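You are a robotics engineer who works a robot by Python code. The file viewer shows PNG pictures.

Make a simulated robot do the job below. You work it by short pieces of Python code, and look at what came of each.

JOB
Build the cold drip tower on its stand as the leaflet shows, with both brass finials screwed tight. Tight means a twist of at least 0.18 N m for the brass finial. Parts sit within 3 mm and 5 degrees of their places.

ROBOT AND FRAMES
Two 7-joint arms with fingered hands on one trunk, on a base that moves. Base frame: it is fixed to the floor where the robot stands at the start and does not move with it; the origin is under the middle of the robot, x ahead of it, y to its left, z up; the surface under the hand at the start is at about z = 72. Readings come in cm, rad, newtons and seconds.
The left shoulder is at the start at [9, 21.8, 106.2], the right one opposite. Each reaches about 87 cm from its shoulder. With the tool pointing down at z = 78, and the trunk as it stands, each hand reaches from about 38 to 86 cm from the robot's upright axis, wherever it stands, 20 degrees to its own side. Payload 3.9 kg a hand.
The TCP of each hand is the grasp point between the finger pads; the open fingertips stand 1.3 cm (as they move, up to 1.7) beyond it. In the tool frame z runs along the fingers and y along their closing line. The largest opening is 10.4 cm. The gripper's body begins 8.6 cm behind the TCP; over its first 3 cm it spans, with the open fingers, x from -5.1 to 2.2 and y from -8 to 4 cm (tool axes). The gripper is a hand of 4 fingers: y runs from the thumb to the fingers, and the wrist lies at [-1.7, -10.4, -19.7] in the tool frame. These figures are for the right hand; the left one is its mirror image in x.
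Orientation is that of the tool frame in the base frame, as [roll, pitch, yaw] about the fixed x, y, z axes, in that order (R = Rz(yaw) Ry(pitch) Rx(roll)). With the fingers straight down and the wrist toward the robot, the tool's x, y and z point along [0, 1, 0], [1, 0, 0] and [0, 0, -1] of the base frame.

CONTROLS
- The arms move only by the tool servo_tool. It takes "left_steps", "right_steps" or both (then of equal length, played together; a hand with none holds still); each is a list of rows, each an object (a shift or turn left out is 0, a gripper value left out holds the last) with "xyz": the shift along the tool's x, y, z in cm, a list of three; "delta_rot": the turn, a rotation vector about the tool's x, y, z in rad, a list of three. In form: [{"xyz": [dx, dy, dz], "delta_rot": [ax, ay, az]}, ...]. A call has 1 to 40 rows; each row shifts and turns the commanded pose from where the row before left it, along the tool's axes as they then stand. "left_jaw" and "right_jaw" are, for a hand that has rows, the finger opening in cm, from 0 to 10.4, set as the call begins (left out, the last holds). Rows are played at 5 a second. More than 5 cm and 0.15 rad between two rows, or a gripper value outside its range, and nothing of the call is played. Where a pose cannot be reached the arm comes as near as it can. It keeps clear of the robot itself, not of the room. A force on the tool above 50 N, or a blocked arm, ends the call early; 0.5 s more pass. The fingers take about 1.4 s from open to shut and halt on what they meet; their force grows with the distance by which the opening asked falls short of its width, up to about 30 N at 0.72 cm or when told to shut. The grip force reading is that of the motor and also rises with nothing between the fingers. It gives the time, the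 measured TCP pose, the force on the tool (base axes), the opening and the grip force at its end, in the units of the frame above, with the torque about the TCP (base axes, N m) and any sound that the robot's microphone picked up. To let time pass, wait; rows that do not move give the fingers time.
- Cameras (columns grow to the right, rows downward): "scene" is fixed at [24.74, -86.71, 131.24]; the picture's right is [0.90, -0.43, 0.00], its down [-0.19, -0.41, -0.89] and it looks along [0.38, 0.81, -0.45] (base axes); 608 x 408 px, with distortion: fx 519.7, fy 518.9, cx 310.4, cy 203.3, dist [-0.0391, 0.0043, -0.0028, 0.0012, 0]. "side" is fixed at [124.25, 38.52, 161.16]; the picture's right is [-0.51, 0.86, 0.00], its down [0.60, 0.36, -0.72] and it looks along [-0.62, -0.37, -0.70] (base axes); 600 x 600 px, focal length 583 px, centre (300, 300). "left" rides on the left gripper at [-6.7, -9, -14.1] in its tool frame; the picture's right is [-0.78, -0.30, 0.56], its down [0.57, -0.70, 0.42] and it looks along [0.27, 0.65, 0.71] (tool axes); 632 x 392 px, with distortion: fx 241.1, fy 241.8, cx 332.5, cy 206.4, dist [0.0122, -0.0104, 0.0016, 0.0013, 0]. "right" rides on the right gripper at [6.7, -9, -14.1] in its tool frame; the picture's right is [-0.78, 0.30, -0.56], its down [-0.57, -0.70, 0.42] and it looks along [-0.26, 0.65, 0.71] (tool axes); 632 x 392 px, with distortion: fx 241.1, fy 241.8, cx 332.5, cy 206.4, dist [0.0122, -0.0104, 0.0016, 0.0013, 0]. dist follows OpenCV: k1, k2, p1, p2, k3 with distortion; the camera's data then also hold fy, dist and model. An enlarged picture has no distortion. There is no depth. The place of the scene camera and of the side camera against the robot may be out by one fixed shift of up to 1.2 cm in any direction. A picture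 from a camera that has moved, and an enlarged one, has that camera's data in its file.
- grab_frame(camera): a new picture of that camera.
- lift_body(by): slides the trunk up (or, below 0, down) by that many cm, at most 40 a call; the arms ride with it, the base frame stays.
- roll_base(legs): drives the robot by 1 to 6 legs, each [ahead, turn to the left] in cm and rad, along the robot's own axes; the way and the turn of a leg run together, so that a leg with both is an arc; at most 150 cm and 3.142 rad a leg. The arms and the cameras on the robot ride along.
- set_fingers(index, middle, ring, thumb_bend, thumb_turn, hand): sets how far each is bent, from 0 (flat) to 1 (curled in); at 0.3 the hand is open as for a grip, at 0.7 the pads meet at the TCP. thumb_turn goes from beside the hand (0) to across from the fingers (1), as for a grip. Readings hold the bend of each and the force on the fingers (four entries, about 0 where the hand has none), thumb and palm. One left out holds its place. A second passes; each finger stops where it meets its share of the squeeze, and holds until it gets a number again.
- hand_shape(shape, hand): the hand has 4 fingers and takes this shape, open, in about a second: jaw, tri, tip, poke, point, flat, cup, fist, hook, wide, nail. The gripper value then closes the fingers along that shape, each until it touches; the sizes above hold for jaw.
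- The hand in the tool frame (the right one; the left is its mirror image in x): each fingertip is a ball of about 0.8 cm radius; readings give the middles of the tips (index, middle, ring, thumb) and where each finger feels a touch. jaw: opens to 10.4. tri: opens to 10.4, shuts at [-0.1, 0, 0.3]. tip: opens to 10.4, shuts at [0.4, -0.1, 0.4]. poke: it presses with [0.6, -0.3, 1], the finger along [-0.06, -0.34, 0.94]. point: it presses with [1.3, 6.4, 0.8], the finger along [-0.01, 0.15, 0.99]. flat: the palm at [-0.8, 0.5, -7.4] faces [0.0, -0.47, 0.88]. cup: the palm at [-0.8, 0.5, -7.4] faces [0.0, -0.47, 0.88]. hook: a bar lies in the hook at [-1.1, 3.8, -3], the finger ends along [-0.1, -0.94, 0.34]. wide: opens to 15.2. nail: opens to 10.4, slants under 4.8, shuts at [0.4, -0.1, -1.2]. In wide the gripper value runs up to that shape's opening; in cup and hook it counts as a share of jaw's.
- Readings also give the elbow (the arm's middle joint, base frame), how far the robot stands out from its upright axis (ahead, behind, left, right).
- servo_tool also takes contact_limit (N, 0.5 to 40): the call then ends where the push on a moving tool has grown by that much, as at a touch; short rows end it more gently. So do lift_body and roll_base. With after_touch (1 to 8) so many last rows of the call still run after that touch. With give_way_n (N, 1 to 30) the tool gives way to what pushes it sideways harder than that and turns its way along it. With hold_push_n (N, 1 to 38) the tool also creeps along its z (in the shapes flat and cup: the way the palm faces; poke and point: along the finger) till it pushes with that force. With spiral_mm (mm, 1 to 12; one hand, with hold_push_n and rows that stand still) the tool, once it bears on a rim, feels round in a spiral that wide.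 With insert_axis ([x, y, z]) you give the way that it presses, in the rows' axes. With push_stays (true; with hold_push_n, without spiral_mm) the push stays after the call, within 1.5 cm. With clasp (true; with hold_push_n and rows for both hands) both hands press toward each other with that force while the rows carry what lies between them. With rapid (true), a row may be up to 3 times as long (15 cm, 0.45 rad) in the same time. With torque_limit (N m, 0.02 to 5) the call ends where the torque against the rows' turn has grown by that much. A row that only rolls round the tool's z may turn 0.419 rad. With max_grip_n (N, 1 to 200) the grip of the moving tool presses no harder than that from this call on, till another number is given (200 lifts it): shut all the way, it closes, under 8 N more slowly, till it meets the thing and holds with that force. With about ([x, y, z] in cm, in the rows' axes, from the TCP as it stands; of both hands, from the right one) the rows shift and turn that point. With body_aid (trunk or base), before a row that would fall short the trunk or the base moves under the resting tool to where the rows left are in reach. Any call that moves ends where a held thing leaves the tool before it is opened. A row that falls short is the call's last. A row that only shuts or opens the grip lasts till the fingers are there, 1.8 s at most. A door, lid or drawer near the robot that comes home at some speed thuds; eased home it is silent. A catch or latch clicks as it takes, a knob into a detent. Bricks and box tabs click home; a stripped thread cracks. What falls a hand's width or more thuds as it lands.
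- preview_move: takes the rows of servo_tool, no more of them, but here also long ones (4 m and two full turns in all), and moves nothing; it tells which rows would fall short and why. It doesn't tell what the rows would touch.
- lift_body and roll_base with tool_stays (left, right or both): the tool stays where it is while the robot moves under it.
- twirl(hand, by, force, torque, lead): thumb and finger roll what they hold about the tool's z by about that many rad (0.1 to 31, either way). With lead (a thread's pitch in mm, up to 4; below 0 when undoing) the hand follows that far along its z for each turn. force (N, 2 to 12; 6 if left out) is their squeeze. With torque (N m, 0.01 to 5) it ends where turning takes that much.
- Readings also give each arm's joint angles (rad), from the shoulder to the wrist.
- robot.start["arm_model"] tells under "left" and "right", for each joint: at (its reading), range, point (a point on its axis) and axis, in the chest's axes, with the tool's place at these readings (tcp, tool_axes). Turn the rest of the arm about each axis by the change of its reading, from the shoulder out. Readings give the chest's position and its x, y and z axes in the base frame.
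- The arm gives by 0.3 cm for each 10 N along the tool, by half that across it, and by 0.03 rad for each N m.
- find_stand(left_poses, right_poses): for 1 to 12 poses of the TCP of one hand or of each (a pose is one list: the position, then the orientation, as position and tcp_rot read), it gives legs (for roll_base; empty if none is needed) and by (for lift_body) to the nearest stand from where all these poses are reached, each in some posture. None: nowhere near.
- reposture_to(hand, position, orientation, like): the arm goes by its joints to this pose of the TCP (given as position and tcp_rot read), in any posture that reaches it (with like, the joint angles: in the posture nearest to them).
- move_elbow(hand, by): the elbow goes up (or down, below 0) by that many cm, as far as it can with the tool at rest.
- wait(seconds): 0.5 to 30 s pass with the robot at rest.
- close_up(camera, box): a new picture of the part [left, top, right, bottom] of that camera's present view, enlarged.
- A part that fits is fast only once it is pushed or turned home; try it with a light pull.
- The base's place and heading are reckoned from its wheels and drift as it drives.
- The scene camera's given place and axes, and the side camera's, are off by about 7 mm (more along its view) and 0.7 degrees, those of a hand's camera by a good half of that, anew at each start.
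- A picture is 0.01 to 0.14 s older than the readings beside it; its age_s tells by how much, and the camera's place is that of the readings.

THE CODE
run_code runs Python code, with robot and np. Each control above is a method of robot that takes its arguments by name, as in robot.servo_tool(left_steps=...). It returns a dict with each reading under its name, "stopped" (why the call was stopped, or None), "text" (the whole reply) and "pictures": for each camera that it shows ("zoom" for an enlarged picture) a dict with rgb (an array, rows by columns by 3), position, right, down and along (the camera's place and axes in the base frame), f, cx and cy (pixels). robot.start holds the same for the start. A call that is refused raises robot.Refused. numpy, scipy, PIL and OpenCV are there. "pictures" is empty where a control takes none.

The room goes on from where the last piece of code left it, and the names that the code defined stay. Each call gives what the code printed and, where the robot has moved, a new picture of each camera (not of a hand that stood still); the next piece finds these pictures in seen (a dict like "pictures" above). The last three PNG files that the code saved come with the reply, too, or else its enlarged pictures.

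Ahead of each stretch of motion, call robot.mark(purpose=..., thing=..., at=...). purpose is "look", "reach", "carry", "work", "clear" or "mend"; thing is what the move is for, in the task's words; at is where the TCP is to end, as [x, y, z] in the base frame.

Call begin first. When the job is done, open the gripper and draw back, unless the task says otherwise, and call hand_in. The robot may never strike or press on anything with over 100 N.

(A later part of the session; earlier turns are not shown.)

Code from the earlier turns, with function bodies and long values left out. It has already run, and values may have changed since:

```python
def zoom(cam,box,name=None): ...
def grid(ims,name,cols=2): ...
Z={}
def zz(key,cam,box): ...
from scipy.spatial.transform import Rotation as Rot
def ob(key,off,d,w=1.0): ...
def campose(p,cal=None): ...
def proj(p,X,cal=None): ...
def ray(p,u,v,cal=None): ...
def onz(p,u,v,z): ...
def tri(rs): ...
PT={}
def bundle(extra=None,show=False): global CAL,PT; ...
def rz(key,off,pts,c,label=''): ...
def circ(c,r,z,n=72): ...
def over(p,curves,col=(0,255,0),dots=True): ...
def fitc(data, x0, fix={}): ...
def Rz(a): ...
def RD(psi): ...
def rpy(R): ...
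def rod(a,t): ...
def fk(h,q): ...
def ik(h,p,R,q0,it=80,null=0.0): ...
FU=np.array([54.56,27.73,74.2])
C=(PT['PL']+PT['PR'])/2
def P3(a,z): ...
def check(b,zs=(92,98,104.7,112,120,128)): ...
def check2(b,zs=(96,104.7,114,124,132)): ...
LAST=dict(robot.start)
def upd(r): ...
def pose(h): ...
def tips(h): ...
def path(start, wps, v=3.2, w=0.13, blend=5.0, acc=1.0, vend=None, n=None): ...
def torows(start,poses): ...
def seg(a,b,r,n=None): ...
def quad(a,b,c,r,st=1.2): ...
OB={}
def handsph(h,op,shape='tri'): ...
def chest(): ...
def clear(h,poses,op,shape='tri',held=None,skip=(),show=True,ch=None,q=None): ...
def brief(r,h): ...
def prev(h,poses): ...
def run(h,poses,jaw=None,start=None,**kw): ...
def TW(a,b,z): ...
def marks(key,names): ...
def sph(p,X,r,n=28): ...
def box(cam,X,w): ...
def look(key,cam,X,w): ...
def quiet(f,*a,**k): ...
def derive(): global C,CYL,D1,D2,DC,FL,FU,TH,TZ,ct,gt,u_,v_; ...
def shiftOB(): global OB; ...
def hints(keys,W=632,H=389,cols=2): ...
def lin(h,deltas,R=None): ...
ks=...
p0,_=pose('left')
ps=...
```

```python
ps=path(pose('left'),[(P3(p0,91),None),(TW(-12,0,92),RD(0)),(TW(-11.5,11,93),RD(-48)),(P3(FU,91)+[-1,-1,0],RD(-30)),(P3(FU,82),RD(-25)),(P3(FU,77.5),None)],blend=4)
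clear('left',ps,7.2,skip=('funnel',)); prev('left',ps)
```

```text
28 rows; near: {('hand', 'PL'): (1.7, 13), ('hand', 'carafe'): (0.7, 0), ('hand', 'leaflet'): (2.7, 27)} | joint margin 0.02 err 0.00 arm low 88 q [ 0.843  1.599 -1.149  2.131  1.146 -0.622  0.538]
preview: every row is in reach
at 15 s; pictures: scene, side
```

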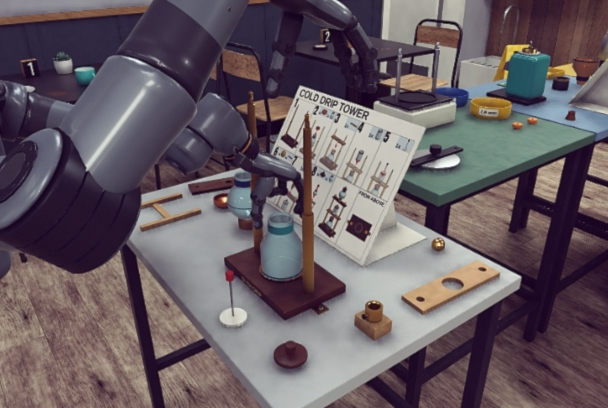

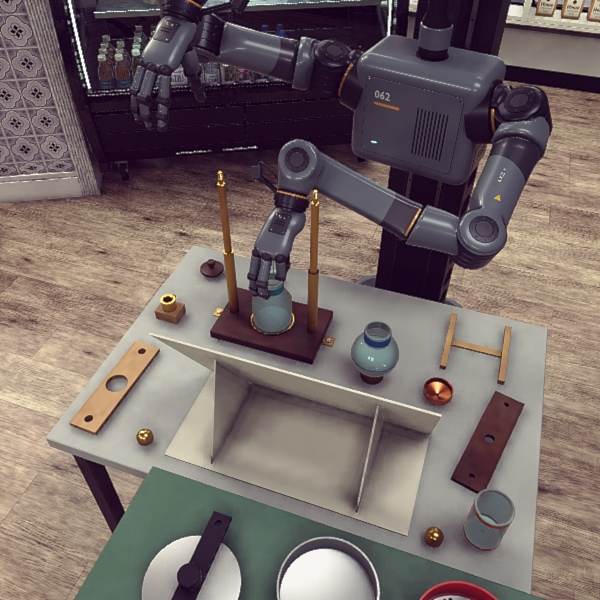

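```python
_hs=handsph
def handsph(h,op,shape='tri'):
    s=[]; y=op/2+.8
    for k,x in enumerate((1.2,-1.1,-3.5)):
        if k==2 and shape!='jaw' or (k==1 and shape in('tip','nail')):
            s+=[seg([x,3,-8],[x,3,-3.5],1.1,4),seg([x,3,-3.5],[x+.4,-.7,-5.4],1.0,4)]
            if shape=='tri': continue
        yy=y
        s+=[seg([x,yy,.4],[x,yy*.6+2.9,-3],1.0,4),seg([x,yy*.6+2.9,-3],[x,3,-8],1.2,5)]
    s+=[seg([0,-y,.4],[0,-y*.6-2.2,-4],1.0,4),seg([0,-y*.6-2.2,-4],[0,-4,-9],1.5,5)]
    for x in(0.2,-1.5,-3.1): s.append(seg([x,2,-9],[x,-5,-13],2.3,5))
    s+=[np.array([[-1.7,-7,-15.2,4.4],[-1.7,-10.4,-19.7,5.6],[7,-9.8,-15,2.3]]),seg([1,-7,-15],[6.7,-9.5,-15],.8,5)]
    s=np.vstack(s)
    if h=='left': s[:,0]*=-1
    return s
ps=path(pose('left'),[(P3(p0,91),None),(TW(-12.3,0,92),RD(0)),(TW(-12,12,93),RD(-48)),(P3(FU,91)+[-1,-1,0],RD(-30)),(P3(FU,82),RD(-25)),(P3(FU,77.5),None)],blend=4)
clear('left',ps,7.2,skip=('funnel',))
robot.mark(purpose='reach',thing='copper funnel',at=P3(FU,73.8).tolist())
r=run('left',ps); print(r['left_elbow'])
T=tips('left')
ks=[look('t0','left',P3(FU,74),130),look('t2','scene',P3(FU,76),70),look('t3','side',P3(FU,75),70),look('t4','side',P3(C,80),100)]
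grid([over(k,[sph(k,t,0.8) for t in T]+[circ(FU,2.62,FU[2],36),circ(C,2.4,85.75,36)]) for k in ks],'a.png')
```

```text
28 rows; near: {('hand', 'PL'): (2.5, 2), ('hand', 'carafe'): (0.7, 0)} | joint margin 0.00 err 0.69 arm low 88 q [ 0.83   1.596 -1.135  2.131  1.146 -0.626  0.535]
t 21.3 stop: None | p [55.49 28.   77.73] psi -24.80 z-axis [-0.001  0.006 -1.   ] F [0.0, 0.1, 0.5] T [-0.02, -0.02, -0.03] open 7.23 grip 0.0 [0.0, 0.1, 0.0, 0.0, 0.0, 0.0]
   tips [[-1.1, 4.39, 0.42], [1.1, 4.4, 0.46], [2.98, -0.68, -5.44], [-0.07, -4.52, 0.35]] q [0.211, 1.082, -0.274, 2.084, 0.986, -1.131, 0.234] chest [-0.05, 0.01, 104.45]
    {"left joints allow a turn about the tool's z of": [3.316, -2.443]}
[14.76, 47.18, 91.35]
at 21 s; pictures: scene, left, side, a.png
```

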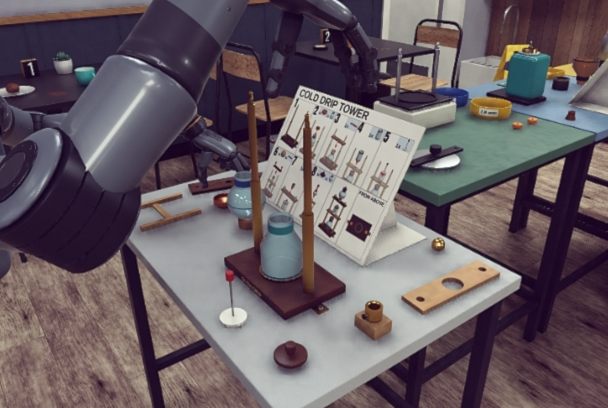

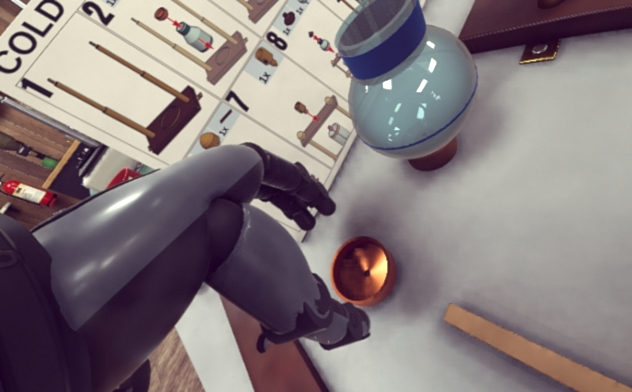

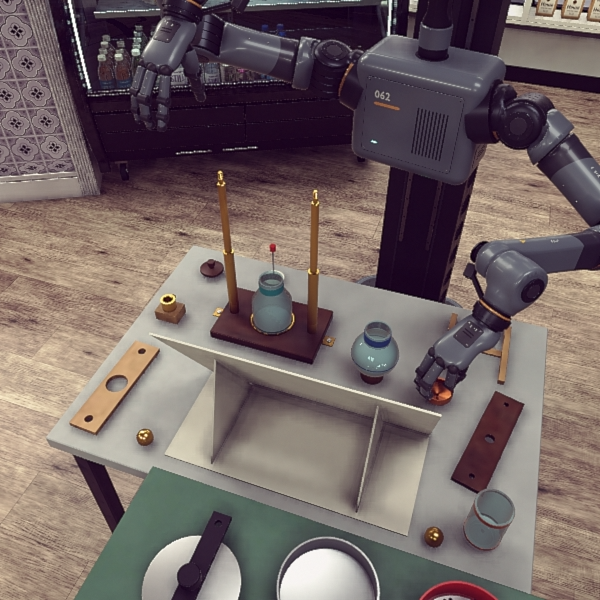

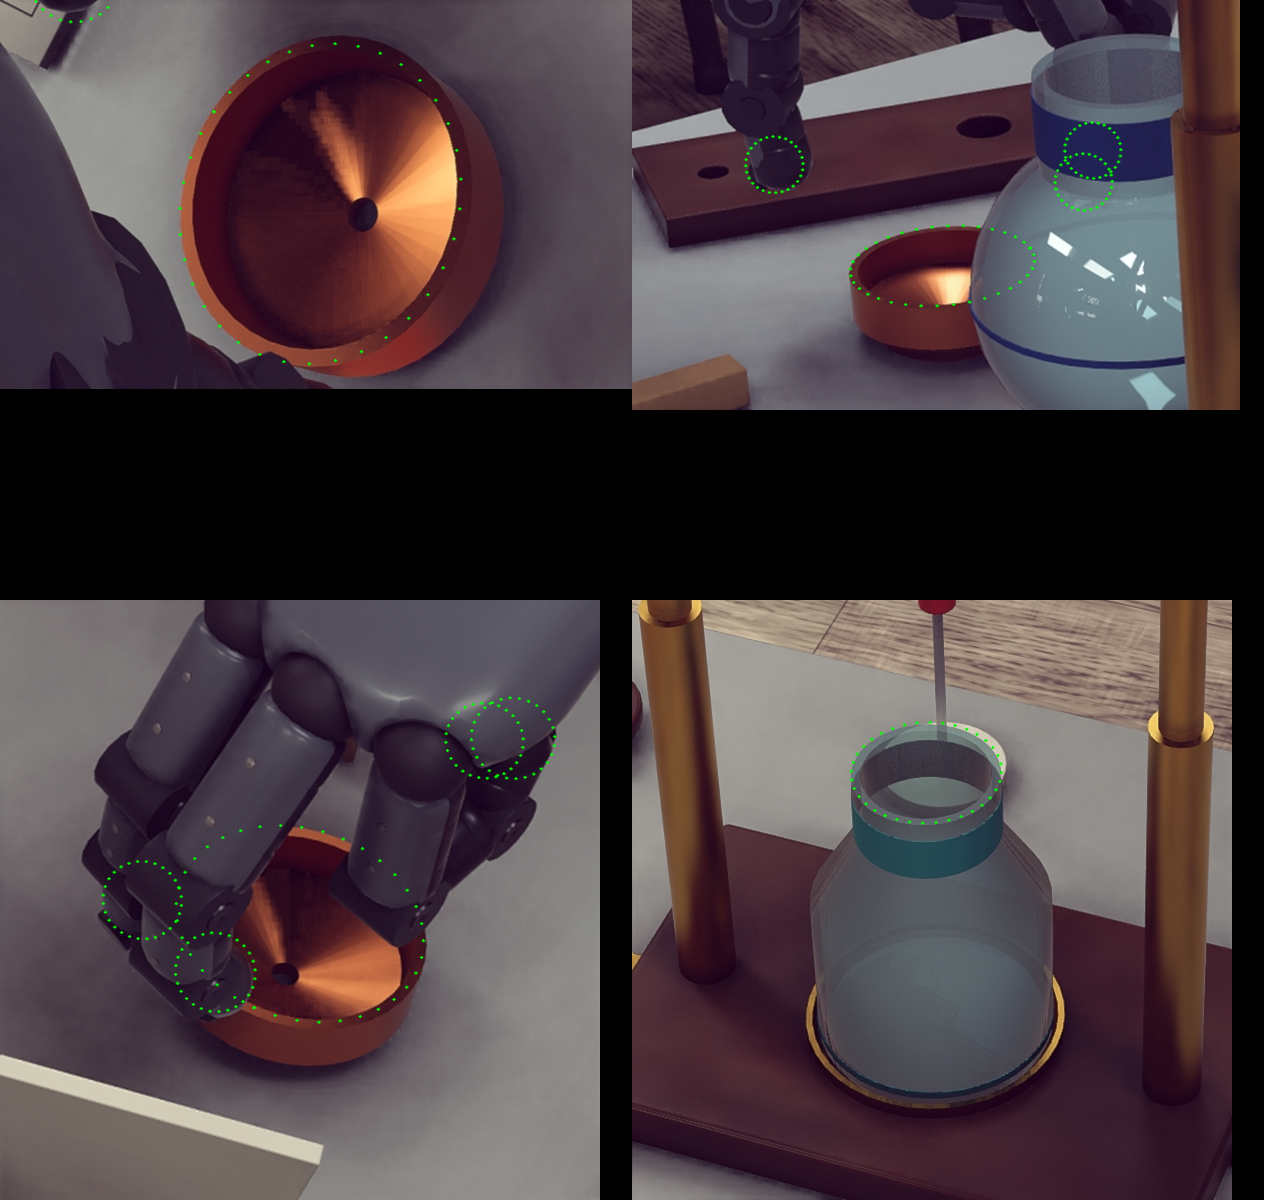

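```python
g=P3(FU,73.8)+[0.02,-0.05,0]
r=run('left',path(pose('left'),[(g,RD(-25))],v=1.6,acc=0.7),contact_limit=6)
r=run('left',[pose('left')]*4,jaw=0,max_grip_n=12)
T=tips('left')
ks=[look('t0','left',P3(FU,74),130),look('t2','scene',P3(FU,74),60),look('t3','side',P3(FU,74),60)]
grid([over(k,[circ(FU,2.62,FU[2],36)]) for k in ks],'a.png')
```

```text
t 23.4 stop: None | p [55.53 27.57 73.87] psi -24.91 z-axis [ 0.004 -0.004 -1.   ] F [0.3, -0.5, 0.0] T [0.0, -0.05, -0.02] open 7.23 grip 0.1 [0.1, 0.0, 0.1, 0.0, 0.0, 0.0]
   tips [[-1.1, 4.39, 0.42], [1.1, 4.4, 0.46], [2.98, -0.68, -5.44], [-0.07, -4.52, 0.35]] q [0.18, 1.037, -0.328, 2.044, 0.92, -1.059, 0.218] chest [-0.05, 0.01, 104.45]
    {"left joints allow a turn about the tool's z of": [3.316, -1.571]}
t 25.5 stop: None | p [55.54 27.57 73.9 ] psi -24.91 z-axis [ 0.004 -0.004 -1.   ] F [0.7, 0.2, -0.6] T [0.03, 0.0, -0.04] open 4.5 grip 11.9 [5.7, 5.9, 0.1, 0.0, 11.3, 0.1]
   tips [[-1.01, 3.02, 0.39], [1.1, 3.01, 0.41], [2.99, -0.72, -6.07], [-0.01, -3.19, 0.3]] q [0.18, 1.037, -0.328, 2.044, 0.92, -1.059, 0.22] chest [-0.05, 0.01, 104.45]
    {'left_mean force': [0.09, 0.04, 0.09], 'left_touch': [[-0.73, 2.5, 0.41], [0.96, 2.5, 0.38], None, [0.02, -2.59, 0.28]], 'right_mean force': [-0.02, 0.07, 0.04], "left joints allow a turn about the tool's z of": [3.316, -1.571]}
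at 25 s; pictures: scene, left, side, a.png
```

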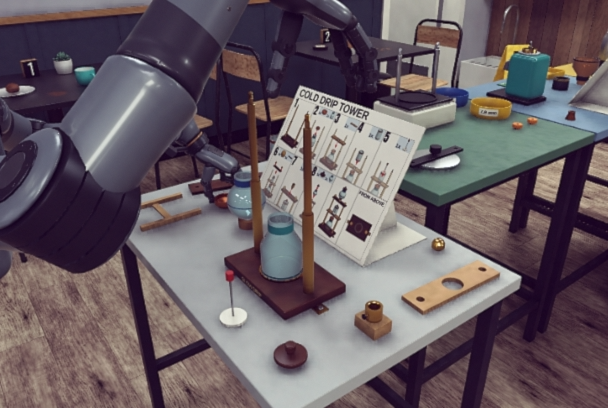

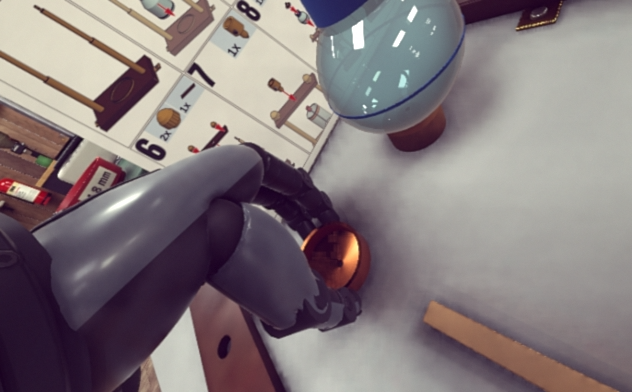

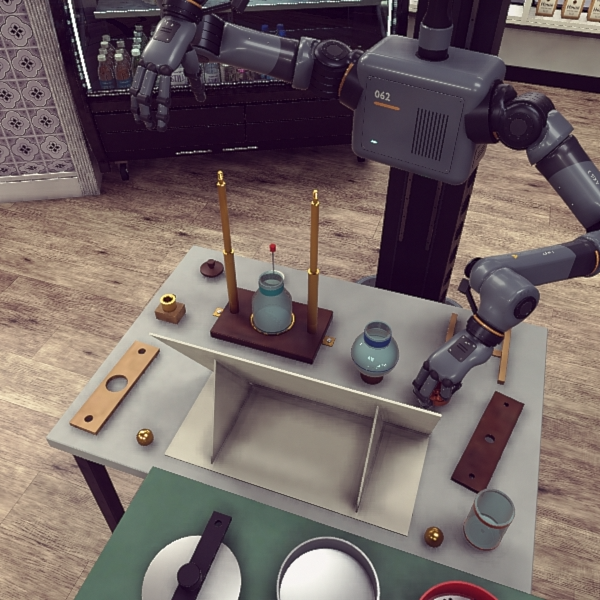

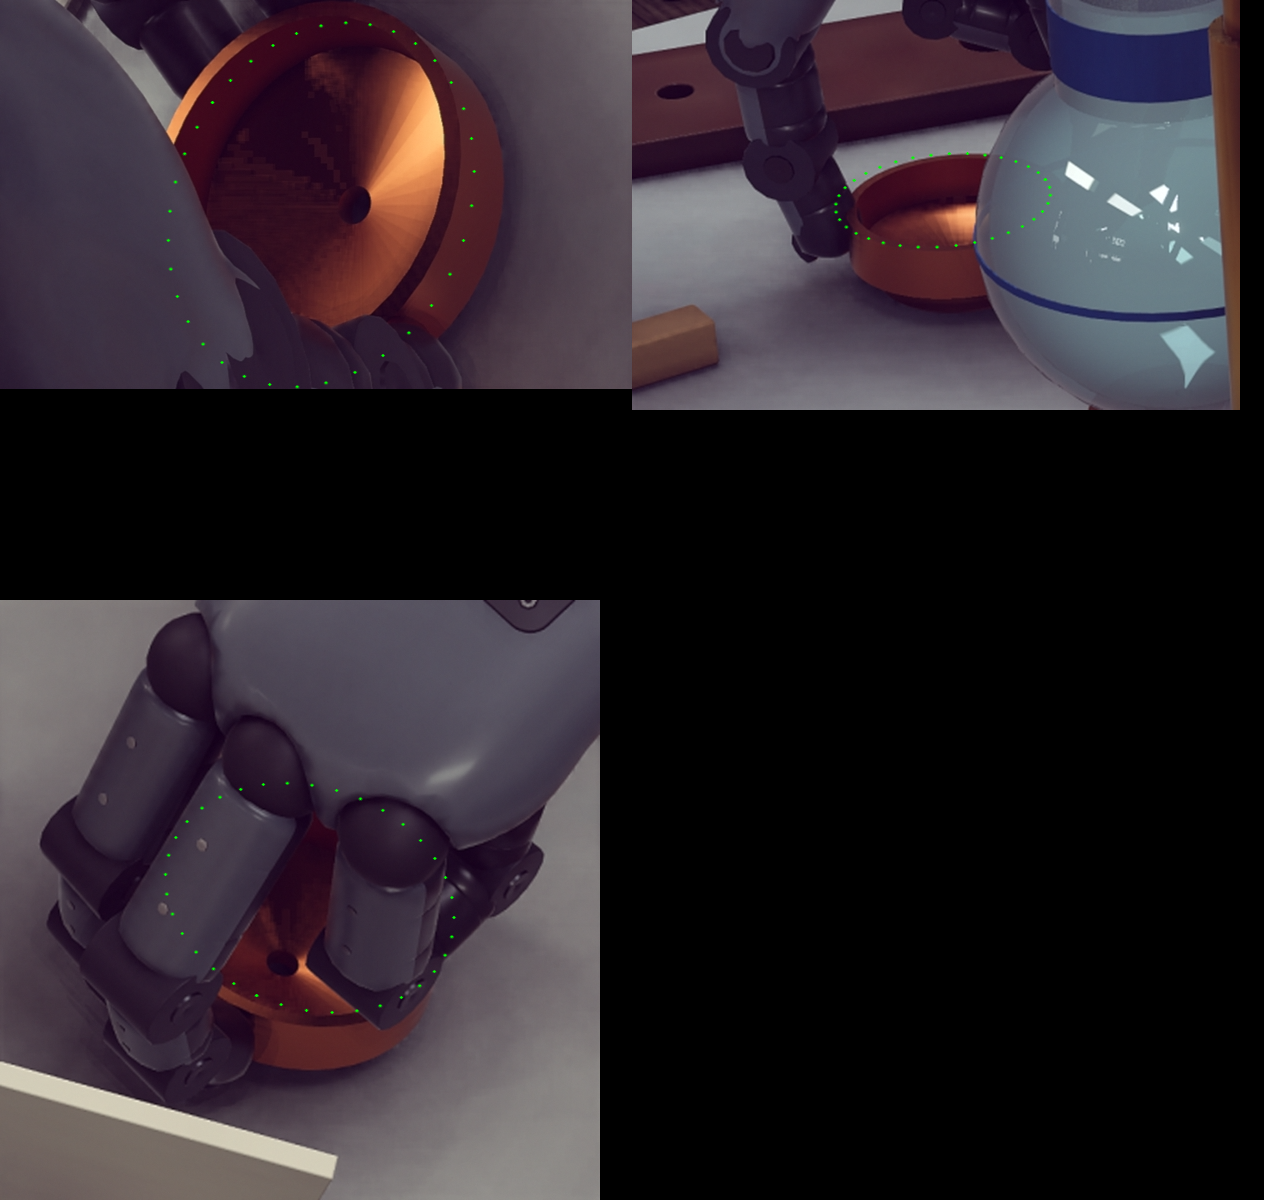

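```python
p0,_=pose('left'); del OB['funnel']
held=np.array([[0,0,0.3,2.9]])
ps=path(pose('left'),[(P3(p0,82),None),(P3(FU,90.5)+[-1,-1,0],RD(-30)),(TW(-11.5,12,92),RD(-48)),(TW(-11,0,91),RD(0)),(TW(0,0,90.5),RD(8)),(TW(0,0,88.4),None)],blend=4,v=3.0)
clear('left',ps,4.6,held=held); prev('left',ps)
robot.mark(purpose='carry',thing='copper funnel',at=TW(0,0,86.9).tolist())
r=run('left',ps); print(r['left_elbow'])
p,R=pose('left'); cc=p+R@[0.05,0.0,0]
ks=[look('t0','left',p-[0,0,1.5],130),look('t2','scene',P3(C,86.5),60),look('t3','side',P3(C,86.5),60)]
grid([over(k,[circ(cc,2.62,p[2]+.37,36),circ(cc,2.62,p[2]-1.1,36),circ(cc,1.8,p[2]-1.76,36)]) for k in ks],'a.png')
```

```text
29 rows; near: {('hand', 'globe'): (3.8, 1), ('hand', 'PL'): (2.4, 26), ('hand', 'carafe'): (1.0, 28), ('held', 'carafe'): (-1.9, 28)} | joint margin 0.03 err 0.00 arm low 83 q [ 1.695  0.609 -1.508  1.848  1.074 -1.451  1.805]
preview: every row is in reach
t 31.7 stop: None | p [56.27 -7.71 88.15] psi 7.92 z-axis [-0.001 -0.005 -1.   ] F [-0.4, 0.6, -0.7] T [0.01, 0.03, 0.05] open 4.49 grip 11.8 [5.8, 5.9, 0.0, 0.0, 11.2, 0.0]
   tips [[-1.01, 3.02, 0.39], [1.1, 3.01, 0.41], [2.95, -0.52, -6.33], [-0.01, -3.19, 0.3]] q [1.377, 0.513, -1.218, 1.829, 0.819, -1.682, 1.651] chest [0.05, -0.03, 104.65]
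    {'left_touch': [[-0.78, 2.48, 0.39], [0.93, 2.43, 0.34], None, [-0.01, -2.6, 0.3]], "left joints allow a turn about the tool's z of": [2.967, -1.745]}
[37.53, 26.19, 103.03]
at 32 s; pictures: scene, left, side, a.png
```

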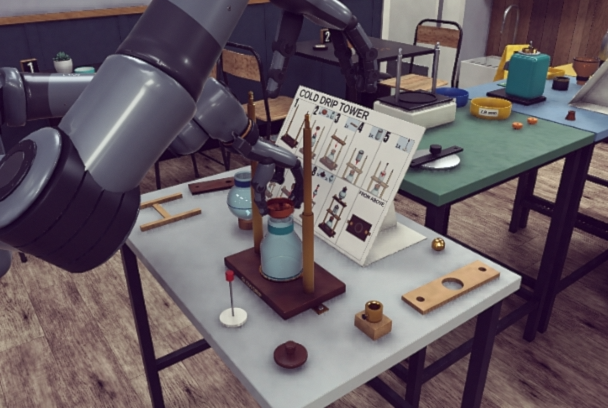

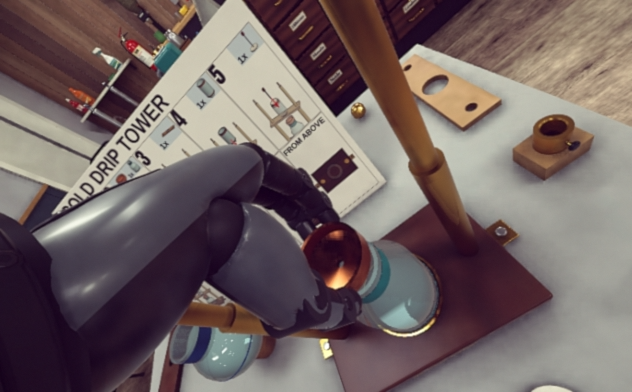

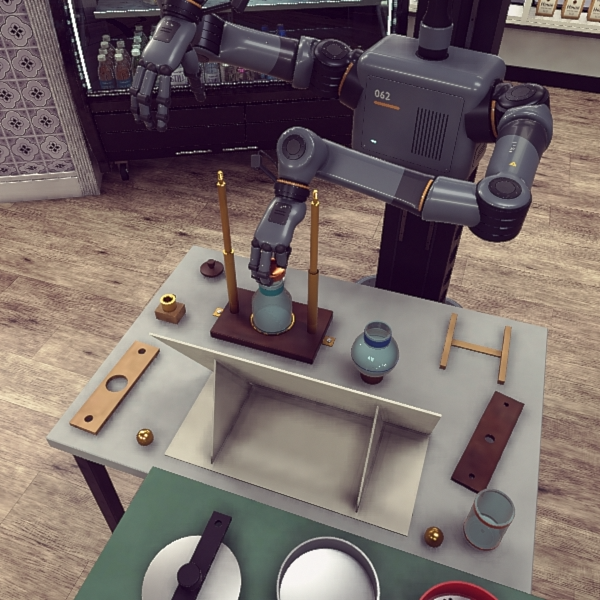

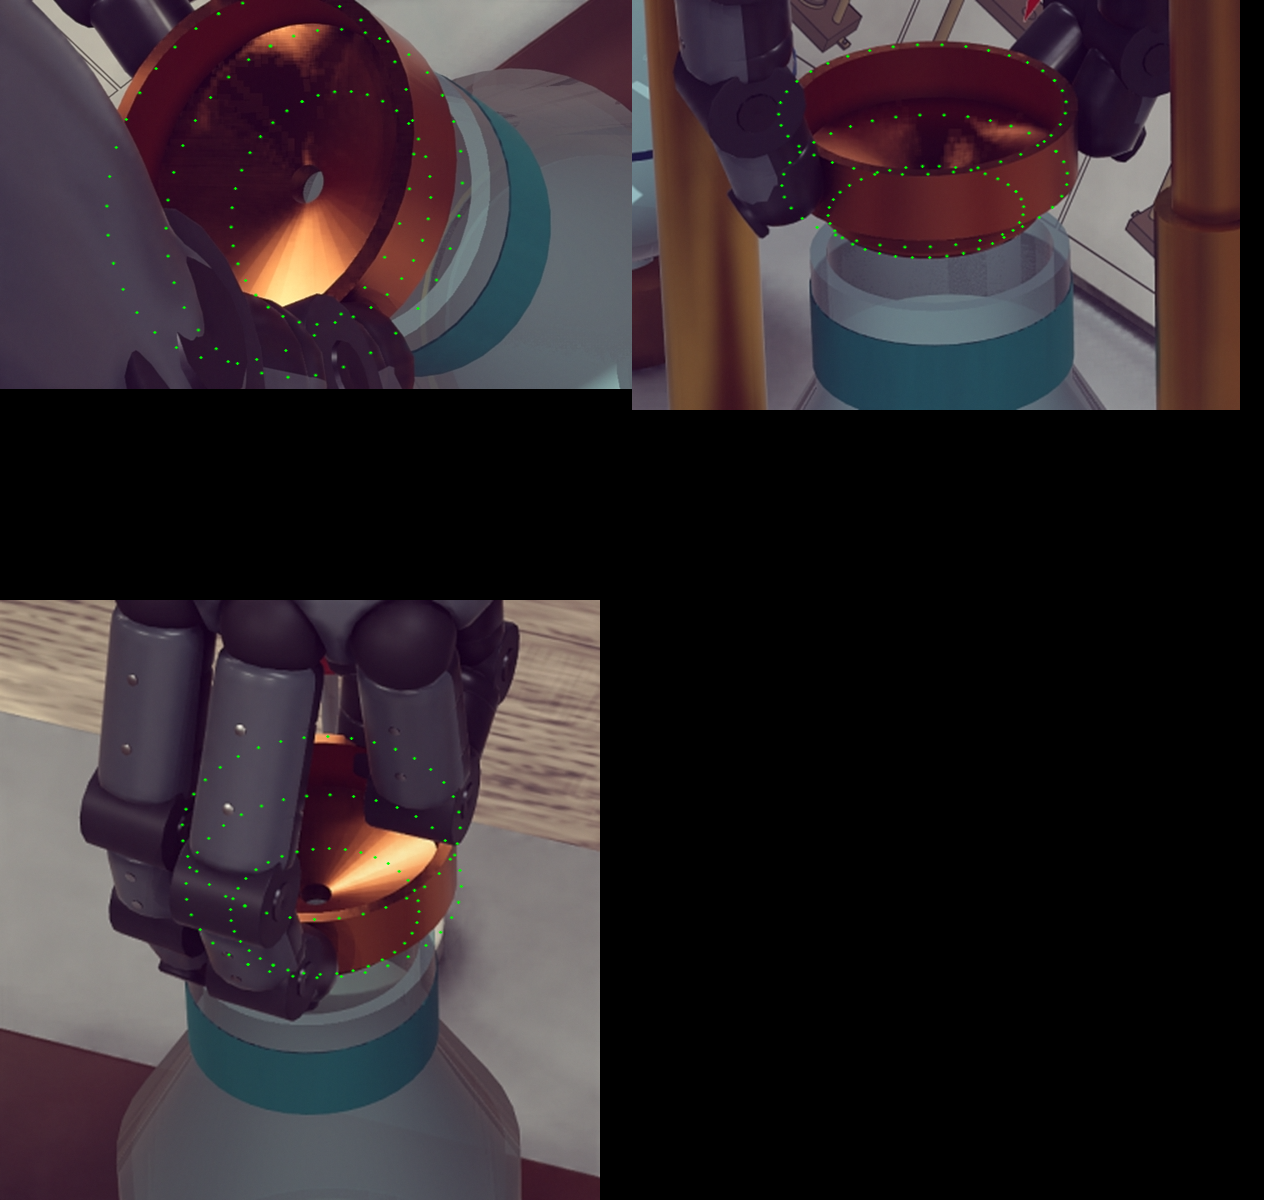

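```python
f1=fitc([('t2',(632,0),[(935,41),(1076,103),(1040,61),(840,62),(930,175),(1030,156),(840,158)]),('t3',(0,600),[(330,735),(320,923),(380,908),(430,877)])],[56.4,-7.9,88.5,2.62],{3:2.62})
f2=fitc([('t2',(632,0),[(930,241),(1030,222),(850,228),(1077,172)]),('t3',(0,600),[(340,975),(400,955),(440,925)])],[56.4,-7.9,87,2.62],{3:2.62})
n1=fitc([('t2',(632,0),[(940,345),(810,283),(1073,283),(860,331),(1020,332)]),('t3',(0,600),[(310,1052),(240,1039),(380,1038),(200,1008),(425,1000)])],[56.4,-7.9,85,2.45],{3:2.45})
print(pose('left')[0])
```

```text
fit [56.453 -7.77  88.551  2.62 ] rms 0.06220295208669925
fit [56.455 -7.724 87.165  2.62 ] rms 0.029046469943328393
fit [56.46  -7.895 85.013  2.45 ] rms 0.031137699711040544
[56.27 -7.71 88.15]
at 32 s; pictures: none, as the robot has not moved
```

```python
CMD={h:pose(h) for h in('left','right')}
CMD['left']=(CMD['left'][0],(Rot.from_matrix(RD(8))*Rot.from_rotvec(0.5*Rot.from_matrix(RD(8).T@pose('left')[1]).as_rotvec())).as_matrix())
def blendR(A,B,t): return A@Rot.from_rotvec(t*Rot.from_matrix(A.T@B).as_rotvec()).as_matrix()
def prev(h,poses):
    r=robot.preview_move(**{h+'_steps':torows(CMD[h],poses)}); print('preview:',r['text'].split('\n'+h+' fingertips')[0])
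def run(h,poses,jaw=None,**kw):
    a={h+'_steps':torows(CMD[h],poses)}
    if jaw is not None: a[h+'_jaw']=jaw
    r=upd(robot.servo_tool(**a,**kw)); brief(r,h)
    pm,Rm=pose(h); pe,Re=poses[-1]
    if r['stopped'] or 'hold_push_n' in kw or 'give_way_n' in kw or np.linalg.norm(pm-pe)>0.6: CMD[h]=(pm,blendR(Re,Rm,0.3 if Rot.from_matrix(Re.T@Rm).magnitude()<0.02 else 1))
    else: CMD[h]=(0.6*pe+0.4*pm,blendR(Re,Rm,0.3))
    return r
def lin(h,deltas,R=None):
    p,R0_=CMD[h]; out=[]
    for d in deltas: p=p+np.array(d,float); out.append((p.copy(),R0_))
    return out
def still(h,n): return [CMD[h]]*n
r=run('left',lin('left',[[0,-0.15,-0.2]]+[[0,0,-0.25]]*7),contact_limit=3)
ks=[look('t2','scene',P3(C,86),60),look('t3','side',P3(C,86),60)]
grid([over(k,[circ(C,2.62,85.75,36),circ(C,2.62,87.2,36)]) for k in ks],'a.png')
```

```text
t 34.0 stop: stopped in row 8 (left hand): the force on the tool changed by as much as was asked; the commanded pose now lies on the row's line, as far along as the tool got | p [56.27 -8.03 86.61] psi 7.92 z-axis [ 0.    -0.005 -1.   ] F [0.6, 0.7, 0.6] T [-0.01, -0.04, 0.0] open 4.48 grip 12.0 [6.9, 5.9, 0.0, 0.1, 11.7, 0.0]
   tips [[-0.99, 3.12, 0.43], [1.1, 3.01, 0.41], [3.08, -0.38, -6.32], [-0.01, -3.19, 0.3]] q [1.356, 0.501, -1.241, 1.82, 0.791, -1.665, 1.662] chest [0.04, -0.01, 104.65]
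    {'left_touch': [[-0.69, 2.58, 0.37], [0.98, 2.46, 0.41], None, [0.02, -2.62, 0.27]], "left joints allow a turn about the tool's z of": [2.967, -1.745], 'stopped in row 8 (left hand)': "the force on the tool changed by as much as was asked; the commanded pose now lies on the row's line, as far along as the tool got"}
at 34 s; pictures: scene, left, side, a.png
```

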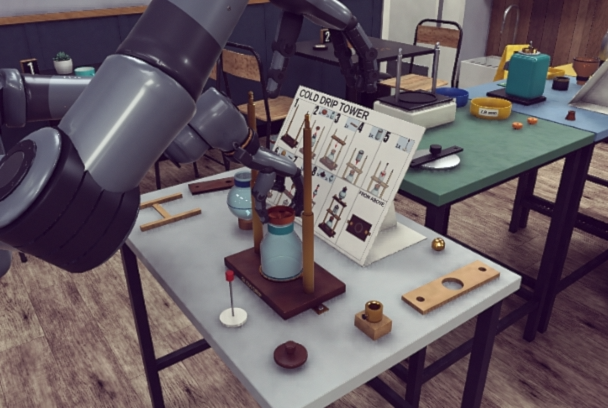

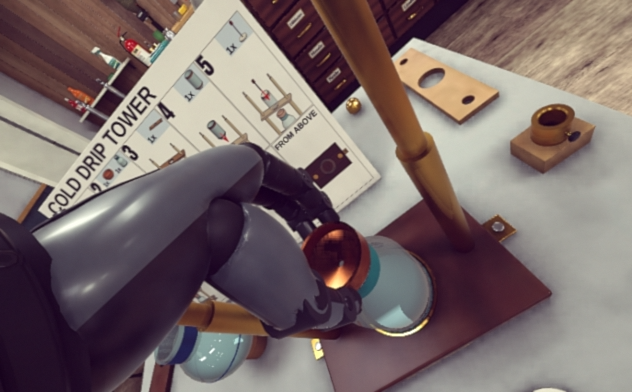

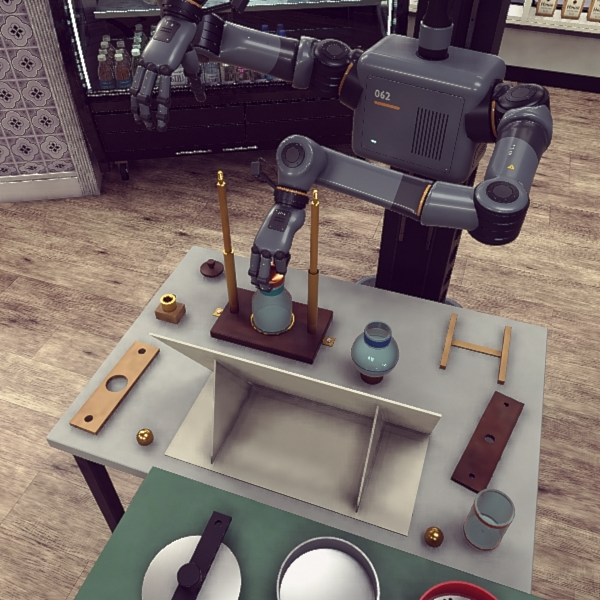

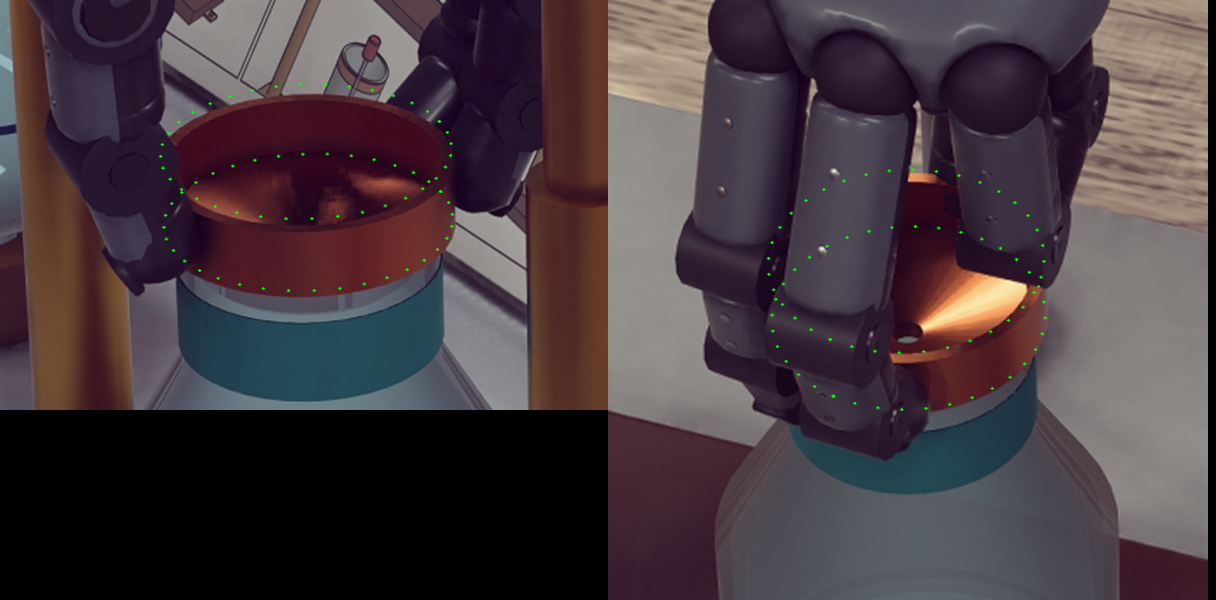

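```python
OB['carafe']=np.array([[C[0],C[1],76.2,4.5],[C[0],C[1],79.2,4.2],[C[0],C[1],84.2,2.7],[C[0],C[1],85.2,3.0]])
robot.mark(purpose='clear',thing='copper funnel',at=[55,42,98])
r=run('left',still('left',2),jaw=7.0)
p0=CMD['left'][0]
ps=path(CMD['left'],[(P3(p0,92.5),None),(TW(-12.3,0,94),RD(0)),(TW(-12,13,96),RD(-48)),([55,42,98],RD(-25))],blend=4,v=3.5,w=0.14)
clear('left',ps,7.0); prev('left',ps)
r=run('left',ps); print(r['left_elbow'])
ks=[look('t2','scene',P3(C,82),130),look('t3','side',P3(C,82),90)]
grid([over(k,[circ(C,2.62,85.6,36),circ(C,2.62,87.05,36)]) for k in ks],'a.png')
```

```text
t 35.5 stop: None | p [56.28 -8.04 86.57] psi 7.92 z-axis [-0.001 -0.005 -1.   ] F [-0.2, 0.6, 0.2] T [0.01, -0.01, 0.0] open 6.91 grip 0.1 [0.0, 0.0, 0.0, 0.0, 0.0, 0.1]
   tips [[-1.13, 4.2, 0.4], [1.13, 4.29, 0.33], [2.99, -0.74, -5.51], [0.02, -4.36, 0.33]] q [1.356, 0.501, -1.241, 1.82, 0.791, -1.665, 1.662] chest [0.06, -0.02, 104.65]
    {'left_mean force': [-0.08, 0.02, 0.36], 'right_mean force': [-0.18, 0.14, 0.16], "left joints allow a turn about the tool's z of": [2.967, -1.745]}
27 rows; near: {('hand', 'PL'): (2.5, 2), ('hand', 'carafe'): (0.5, 0)} | joint margin 0.00 err 1.30 arm low 97 q [ 1.227  1.9   -1.073  1.861  2.014 -0.992 -0.166]
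preview: every row is in reach
t 41.4 stop: None | p [55.14 42.03 98.  ] psi -25.26 z-axis [-0.004  0.001 -1.   ] F [-0.7, 0.3, 0.0] T [-0.01, 0.03, -0.02] open 6.91 grip 0.1 [0.0, 0.1, 0.1, 0.0, 0.0, 0.0]
   tips [[-1.14, 4.34, 0.34], [1.13, 4.29, 0.33], [2.96, -0.69, -5.36], [0.02, -4.36, 0.33]] q [0.349, 1.408, 0.124, 1.824, 1.588, -1.407, -0.063] chest [-0.03, 0.03, 104.86]
    {"left joints allow a turn about the tool's z of": [1.396, -3.316]}
[14.83, 50.17, 102.39]
at 41 s; pictures: scene, left, side, a.png
```

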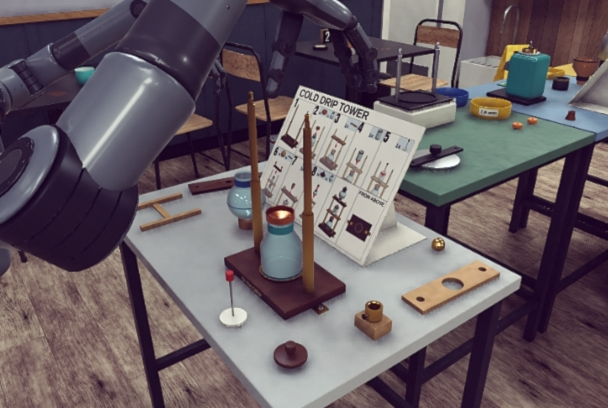

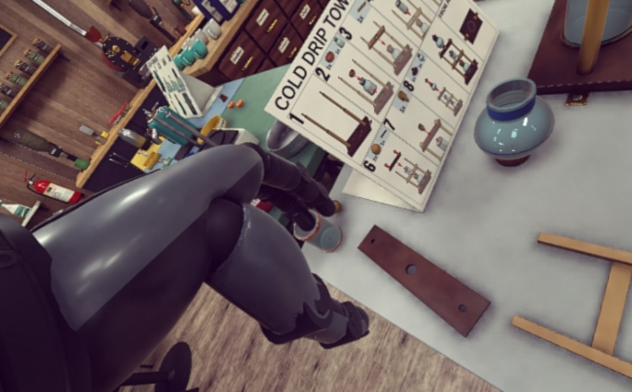

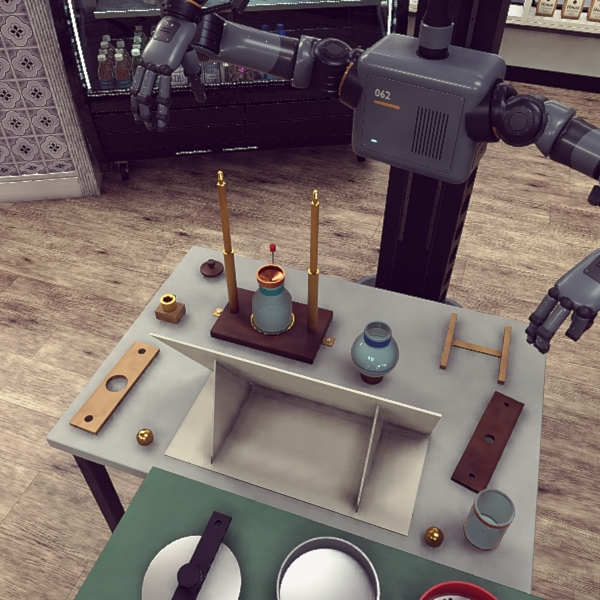

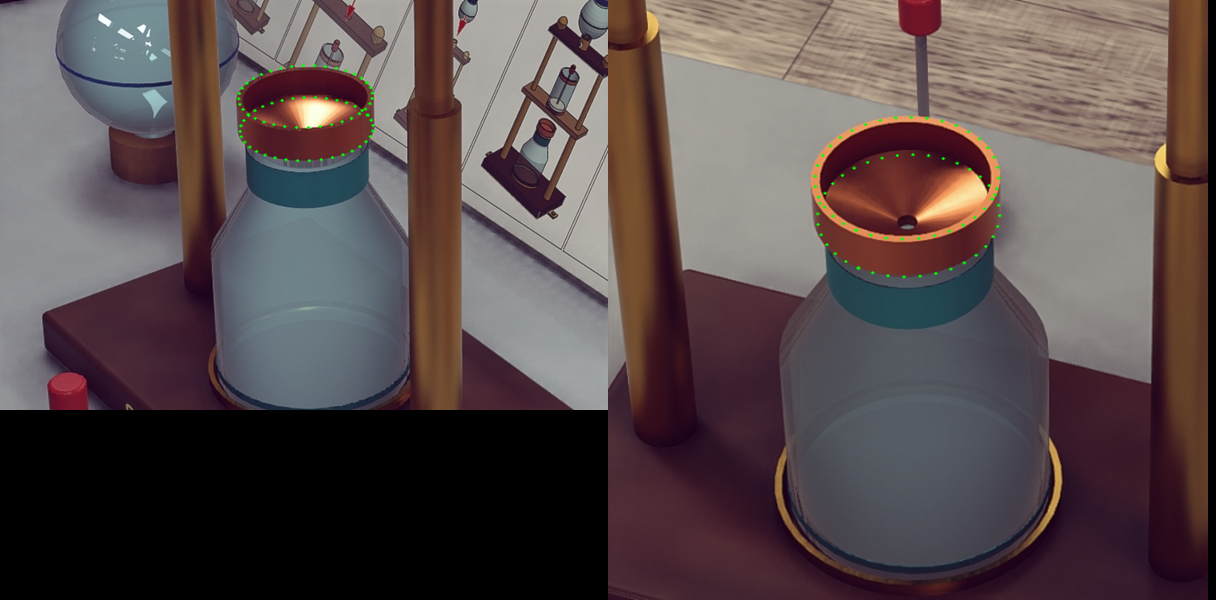

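```python
ob('sa3',(600,600),dict(D1=(997,701),D2=(818,1074),Dc1=(941,629),Dc2=(1094,701),Dc3=(707,1081)))
PT['D1']=D1;PT['D2']=D2
for n,uv in dict(Dc1=(941,629),Dc2=(1094,701),Dc3=(707,1081)).items(): PT[n]=onz(Z['sa3'],uv[0]-600,uv[1]-600,73.15)
ks=['l3_%d'%k for k in range(4)]
ims=[zz(k,'left',b) for k,b in zip(ks,[[350,215,450,290],[410,265,510,345],[465,65,600,170],[295,190,365,260]])]
grid(ims,'a.png'); hints(ks)
q0=np.array(LAST['right_joint angles']); cp,cR=chest()
def simj(h,q0,q1,n=21,op=10.4,shape='jaw'):
    hs=handsph(h,op,shape); out={}
    for t in np.linspace(0,1,n):
        x,R,pts,_=fk(h,q0+t*(q1-q0)); x=cR@x+cp; pts=pts@cR.T+cp
        A=np.r_[np.c_[hs[:,:3]@R.T+x,hs[:,3]],seg(pts[1],pts[3],7,8),seg(pts[3],pts[5],6,10)]
        d,nn=min(((np.linalg.norm(A[:,None,:3]-B[None,:,:3],axis=2)-A[:,None,3]-B[None,:,3]).min(),n_) for n_,B in OB.items())
        print('%.2f'%t,x.round(0),'z',R[:,2].round(2),'elbow',pts[3].round(0),'%.1f'%d,nn)
for tgt in([64,-28,95],[62,-32,100]):
    q1,e,mg=ik('right',cR.T@(np.array(tgt)-cp),RD(99),[0.9,1.0,-0.3,1.5,1.4,-1.4,-0.5],null=0.1); print(tgt,q1,e,mg)
    simj('right',q0,q1,11)
```

```text
l3_0 {'DC': [369, 286], 'D2': [174, 140], 'Dc3': [180, 46]}
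l3_1 {'DC': [707, 26], 'D1': [954, 211], 'Dc1': [1085, 180], 'Dc2': [958, 347]}
l3_2 {'Bfl': [278, 485], 'SL': [472, 520], 'gt': [229, 509]}
l3_3 {'D2': [1185, 677], 'Dc3': [1192, 577]}
[64, -28, 95] [ 1.281  0.928 -0.658  0.986  1.907 -1.835 -1.281] 0.0028213978341725615 0.17259774582876442
0.00 [ 54. -27. 114.] z [-0.  0. -1.] elbow [ 23. -46. 113.] 10.3 PR
0.10 [ 56. -16. 120.] z [ 0.04  0.51 -0.86] elbow [ 24. -46. 113.] 11.2 PR
0.20 [ 56. -11. 131.] z [-0.02  0.9  -0.43] elbow [ 26. -45. 112.] 20.8 PR
0.30 [ 57. -13. 142.] z [-0.06  0.98  0.18] elbow [ 27. -44. 112.] 27.1 PR
0.40 [ 62. -22. 149.] z [0.05 0.7  0.71] elbow [ 28. -43. 111.] 26.7 PR
0.50 [ 70. -34. 149.] z [0.31 0.19 0.93] elbow [ 29. -43. 110.] 25.7 PR
0.60 [ 78. -43. 139.] z [ 0.62 -0.3   0.72] elbow [ 30. -42. 109.] 24.4 PR
0.70 [ 82. -45. 124.] z [ 0.81 -0.55  0.19] elbow [ 31. -41. 109.] 22.7 PR
0.80 [ 80. -42. 109.] z [ 0.76 -0.5  -0.42] elbow [ 32. -40. 108.] 20.7 PR
0.90 [ 74. -35.  99.] z [ 0.45 -0.25 -0.86] elbow [ 32. -39. 107.] 15.3 PR
1.00 [ 64. -28.  95.] z [ 0.  0. -1.] elbow [ 33. -38. 106.] 4.8 PR
[62, -32, 100] [ 1.355  1.03  -0.686  0.962  1.99  -1.924 -1.29 ] 0.0037108289366149347 0.08323915279594973
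0.00 [ 54. -27. 114.] z [-0.  0. -1.] elbow [ 23. -46. 113.] 10.3 PR
0.10 [ 56. -17. 121.] z [ 0.05  0.51 -0.86] elbow [ 24. -46. 113.] 11.8 PR
0.20 [ 55. -12. 132.] z [-0.    0.91 -0.41] elbow [ 25. -45. 113.] 22.0 PR
0.30 [ 57. -15. 144.] z [-0.03  0.98  0.2 ] elbow [ 26. -45. 112.] 28.7 PR
0.40 [ 62. -25. 152.] z [0.07 0.67 0.74] elbow [ 27. -44. 112.] 28.6 PR
0.50 [ 69. -37. 151.] z [0.32 0.14 0.94] elbow [ 28. -43. 111.] 28.2 PR
0.60 [ 76. -46. 141.] z [ 0.61 -0.36  0.71] elbow [ 29. -43. 111.] 27.3 PR
0.70 [ 79. -49. 127.] z [ 0.78 -0.6   0.17] elbow [ 30. -42. 111.] 26.1 PR
0.80 [ 78. -46. 112.] z [ 0.72 -0.53 -0.44] elbow [ 30. -41. 110.] 24.5 PR
0.90 [ 71. -38. 103.] z [ 0.43 -0.26 -0.87] elbow [ 31. -40. 110.] 17.0 PR
1.00 [ 62. -32. 100.] z [ 0.  0. -1.] elbow [ 32. -40. 109.] 7.8 PR
at 41 s; pictures: a.png
```

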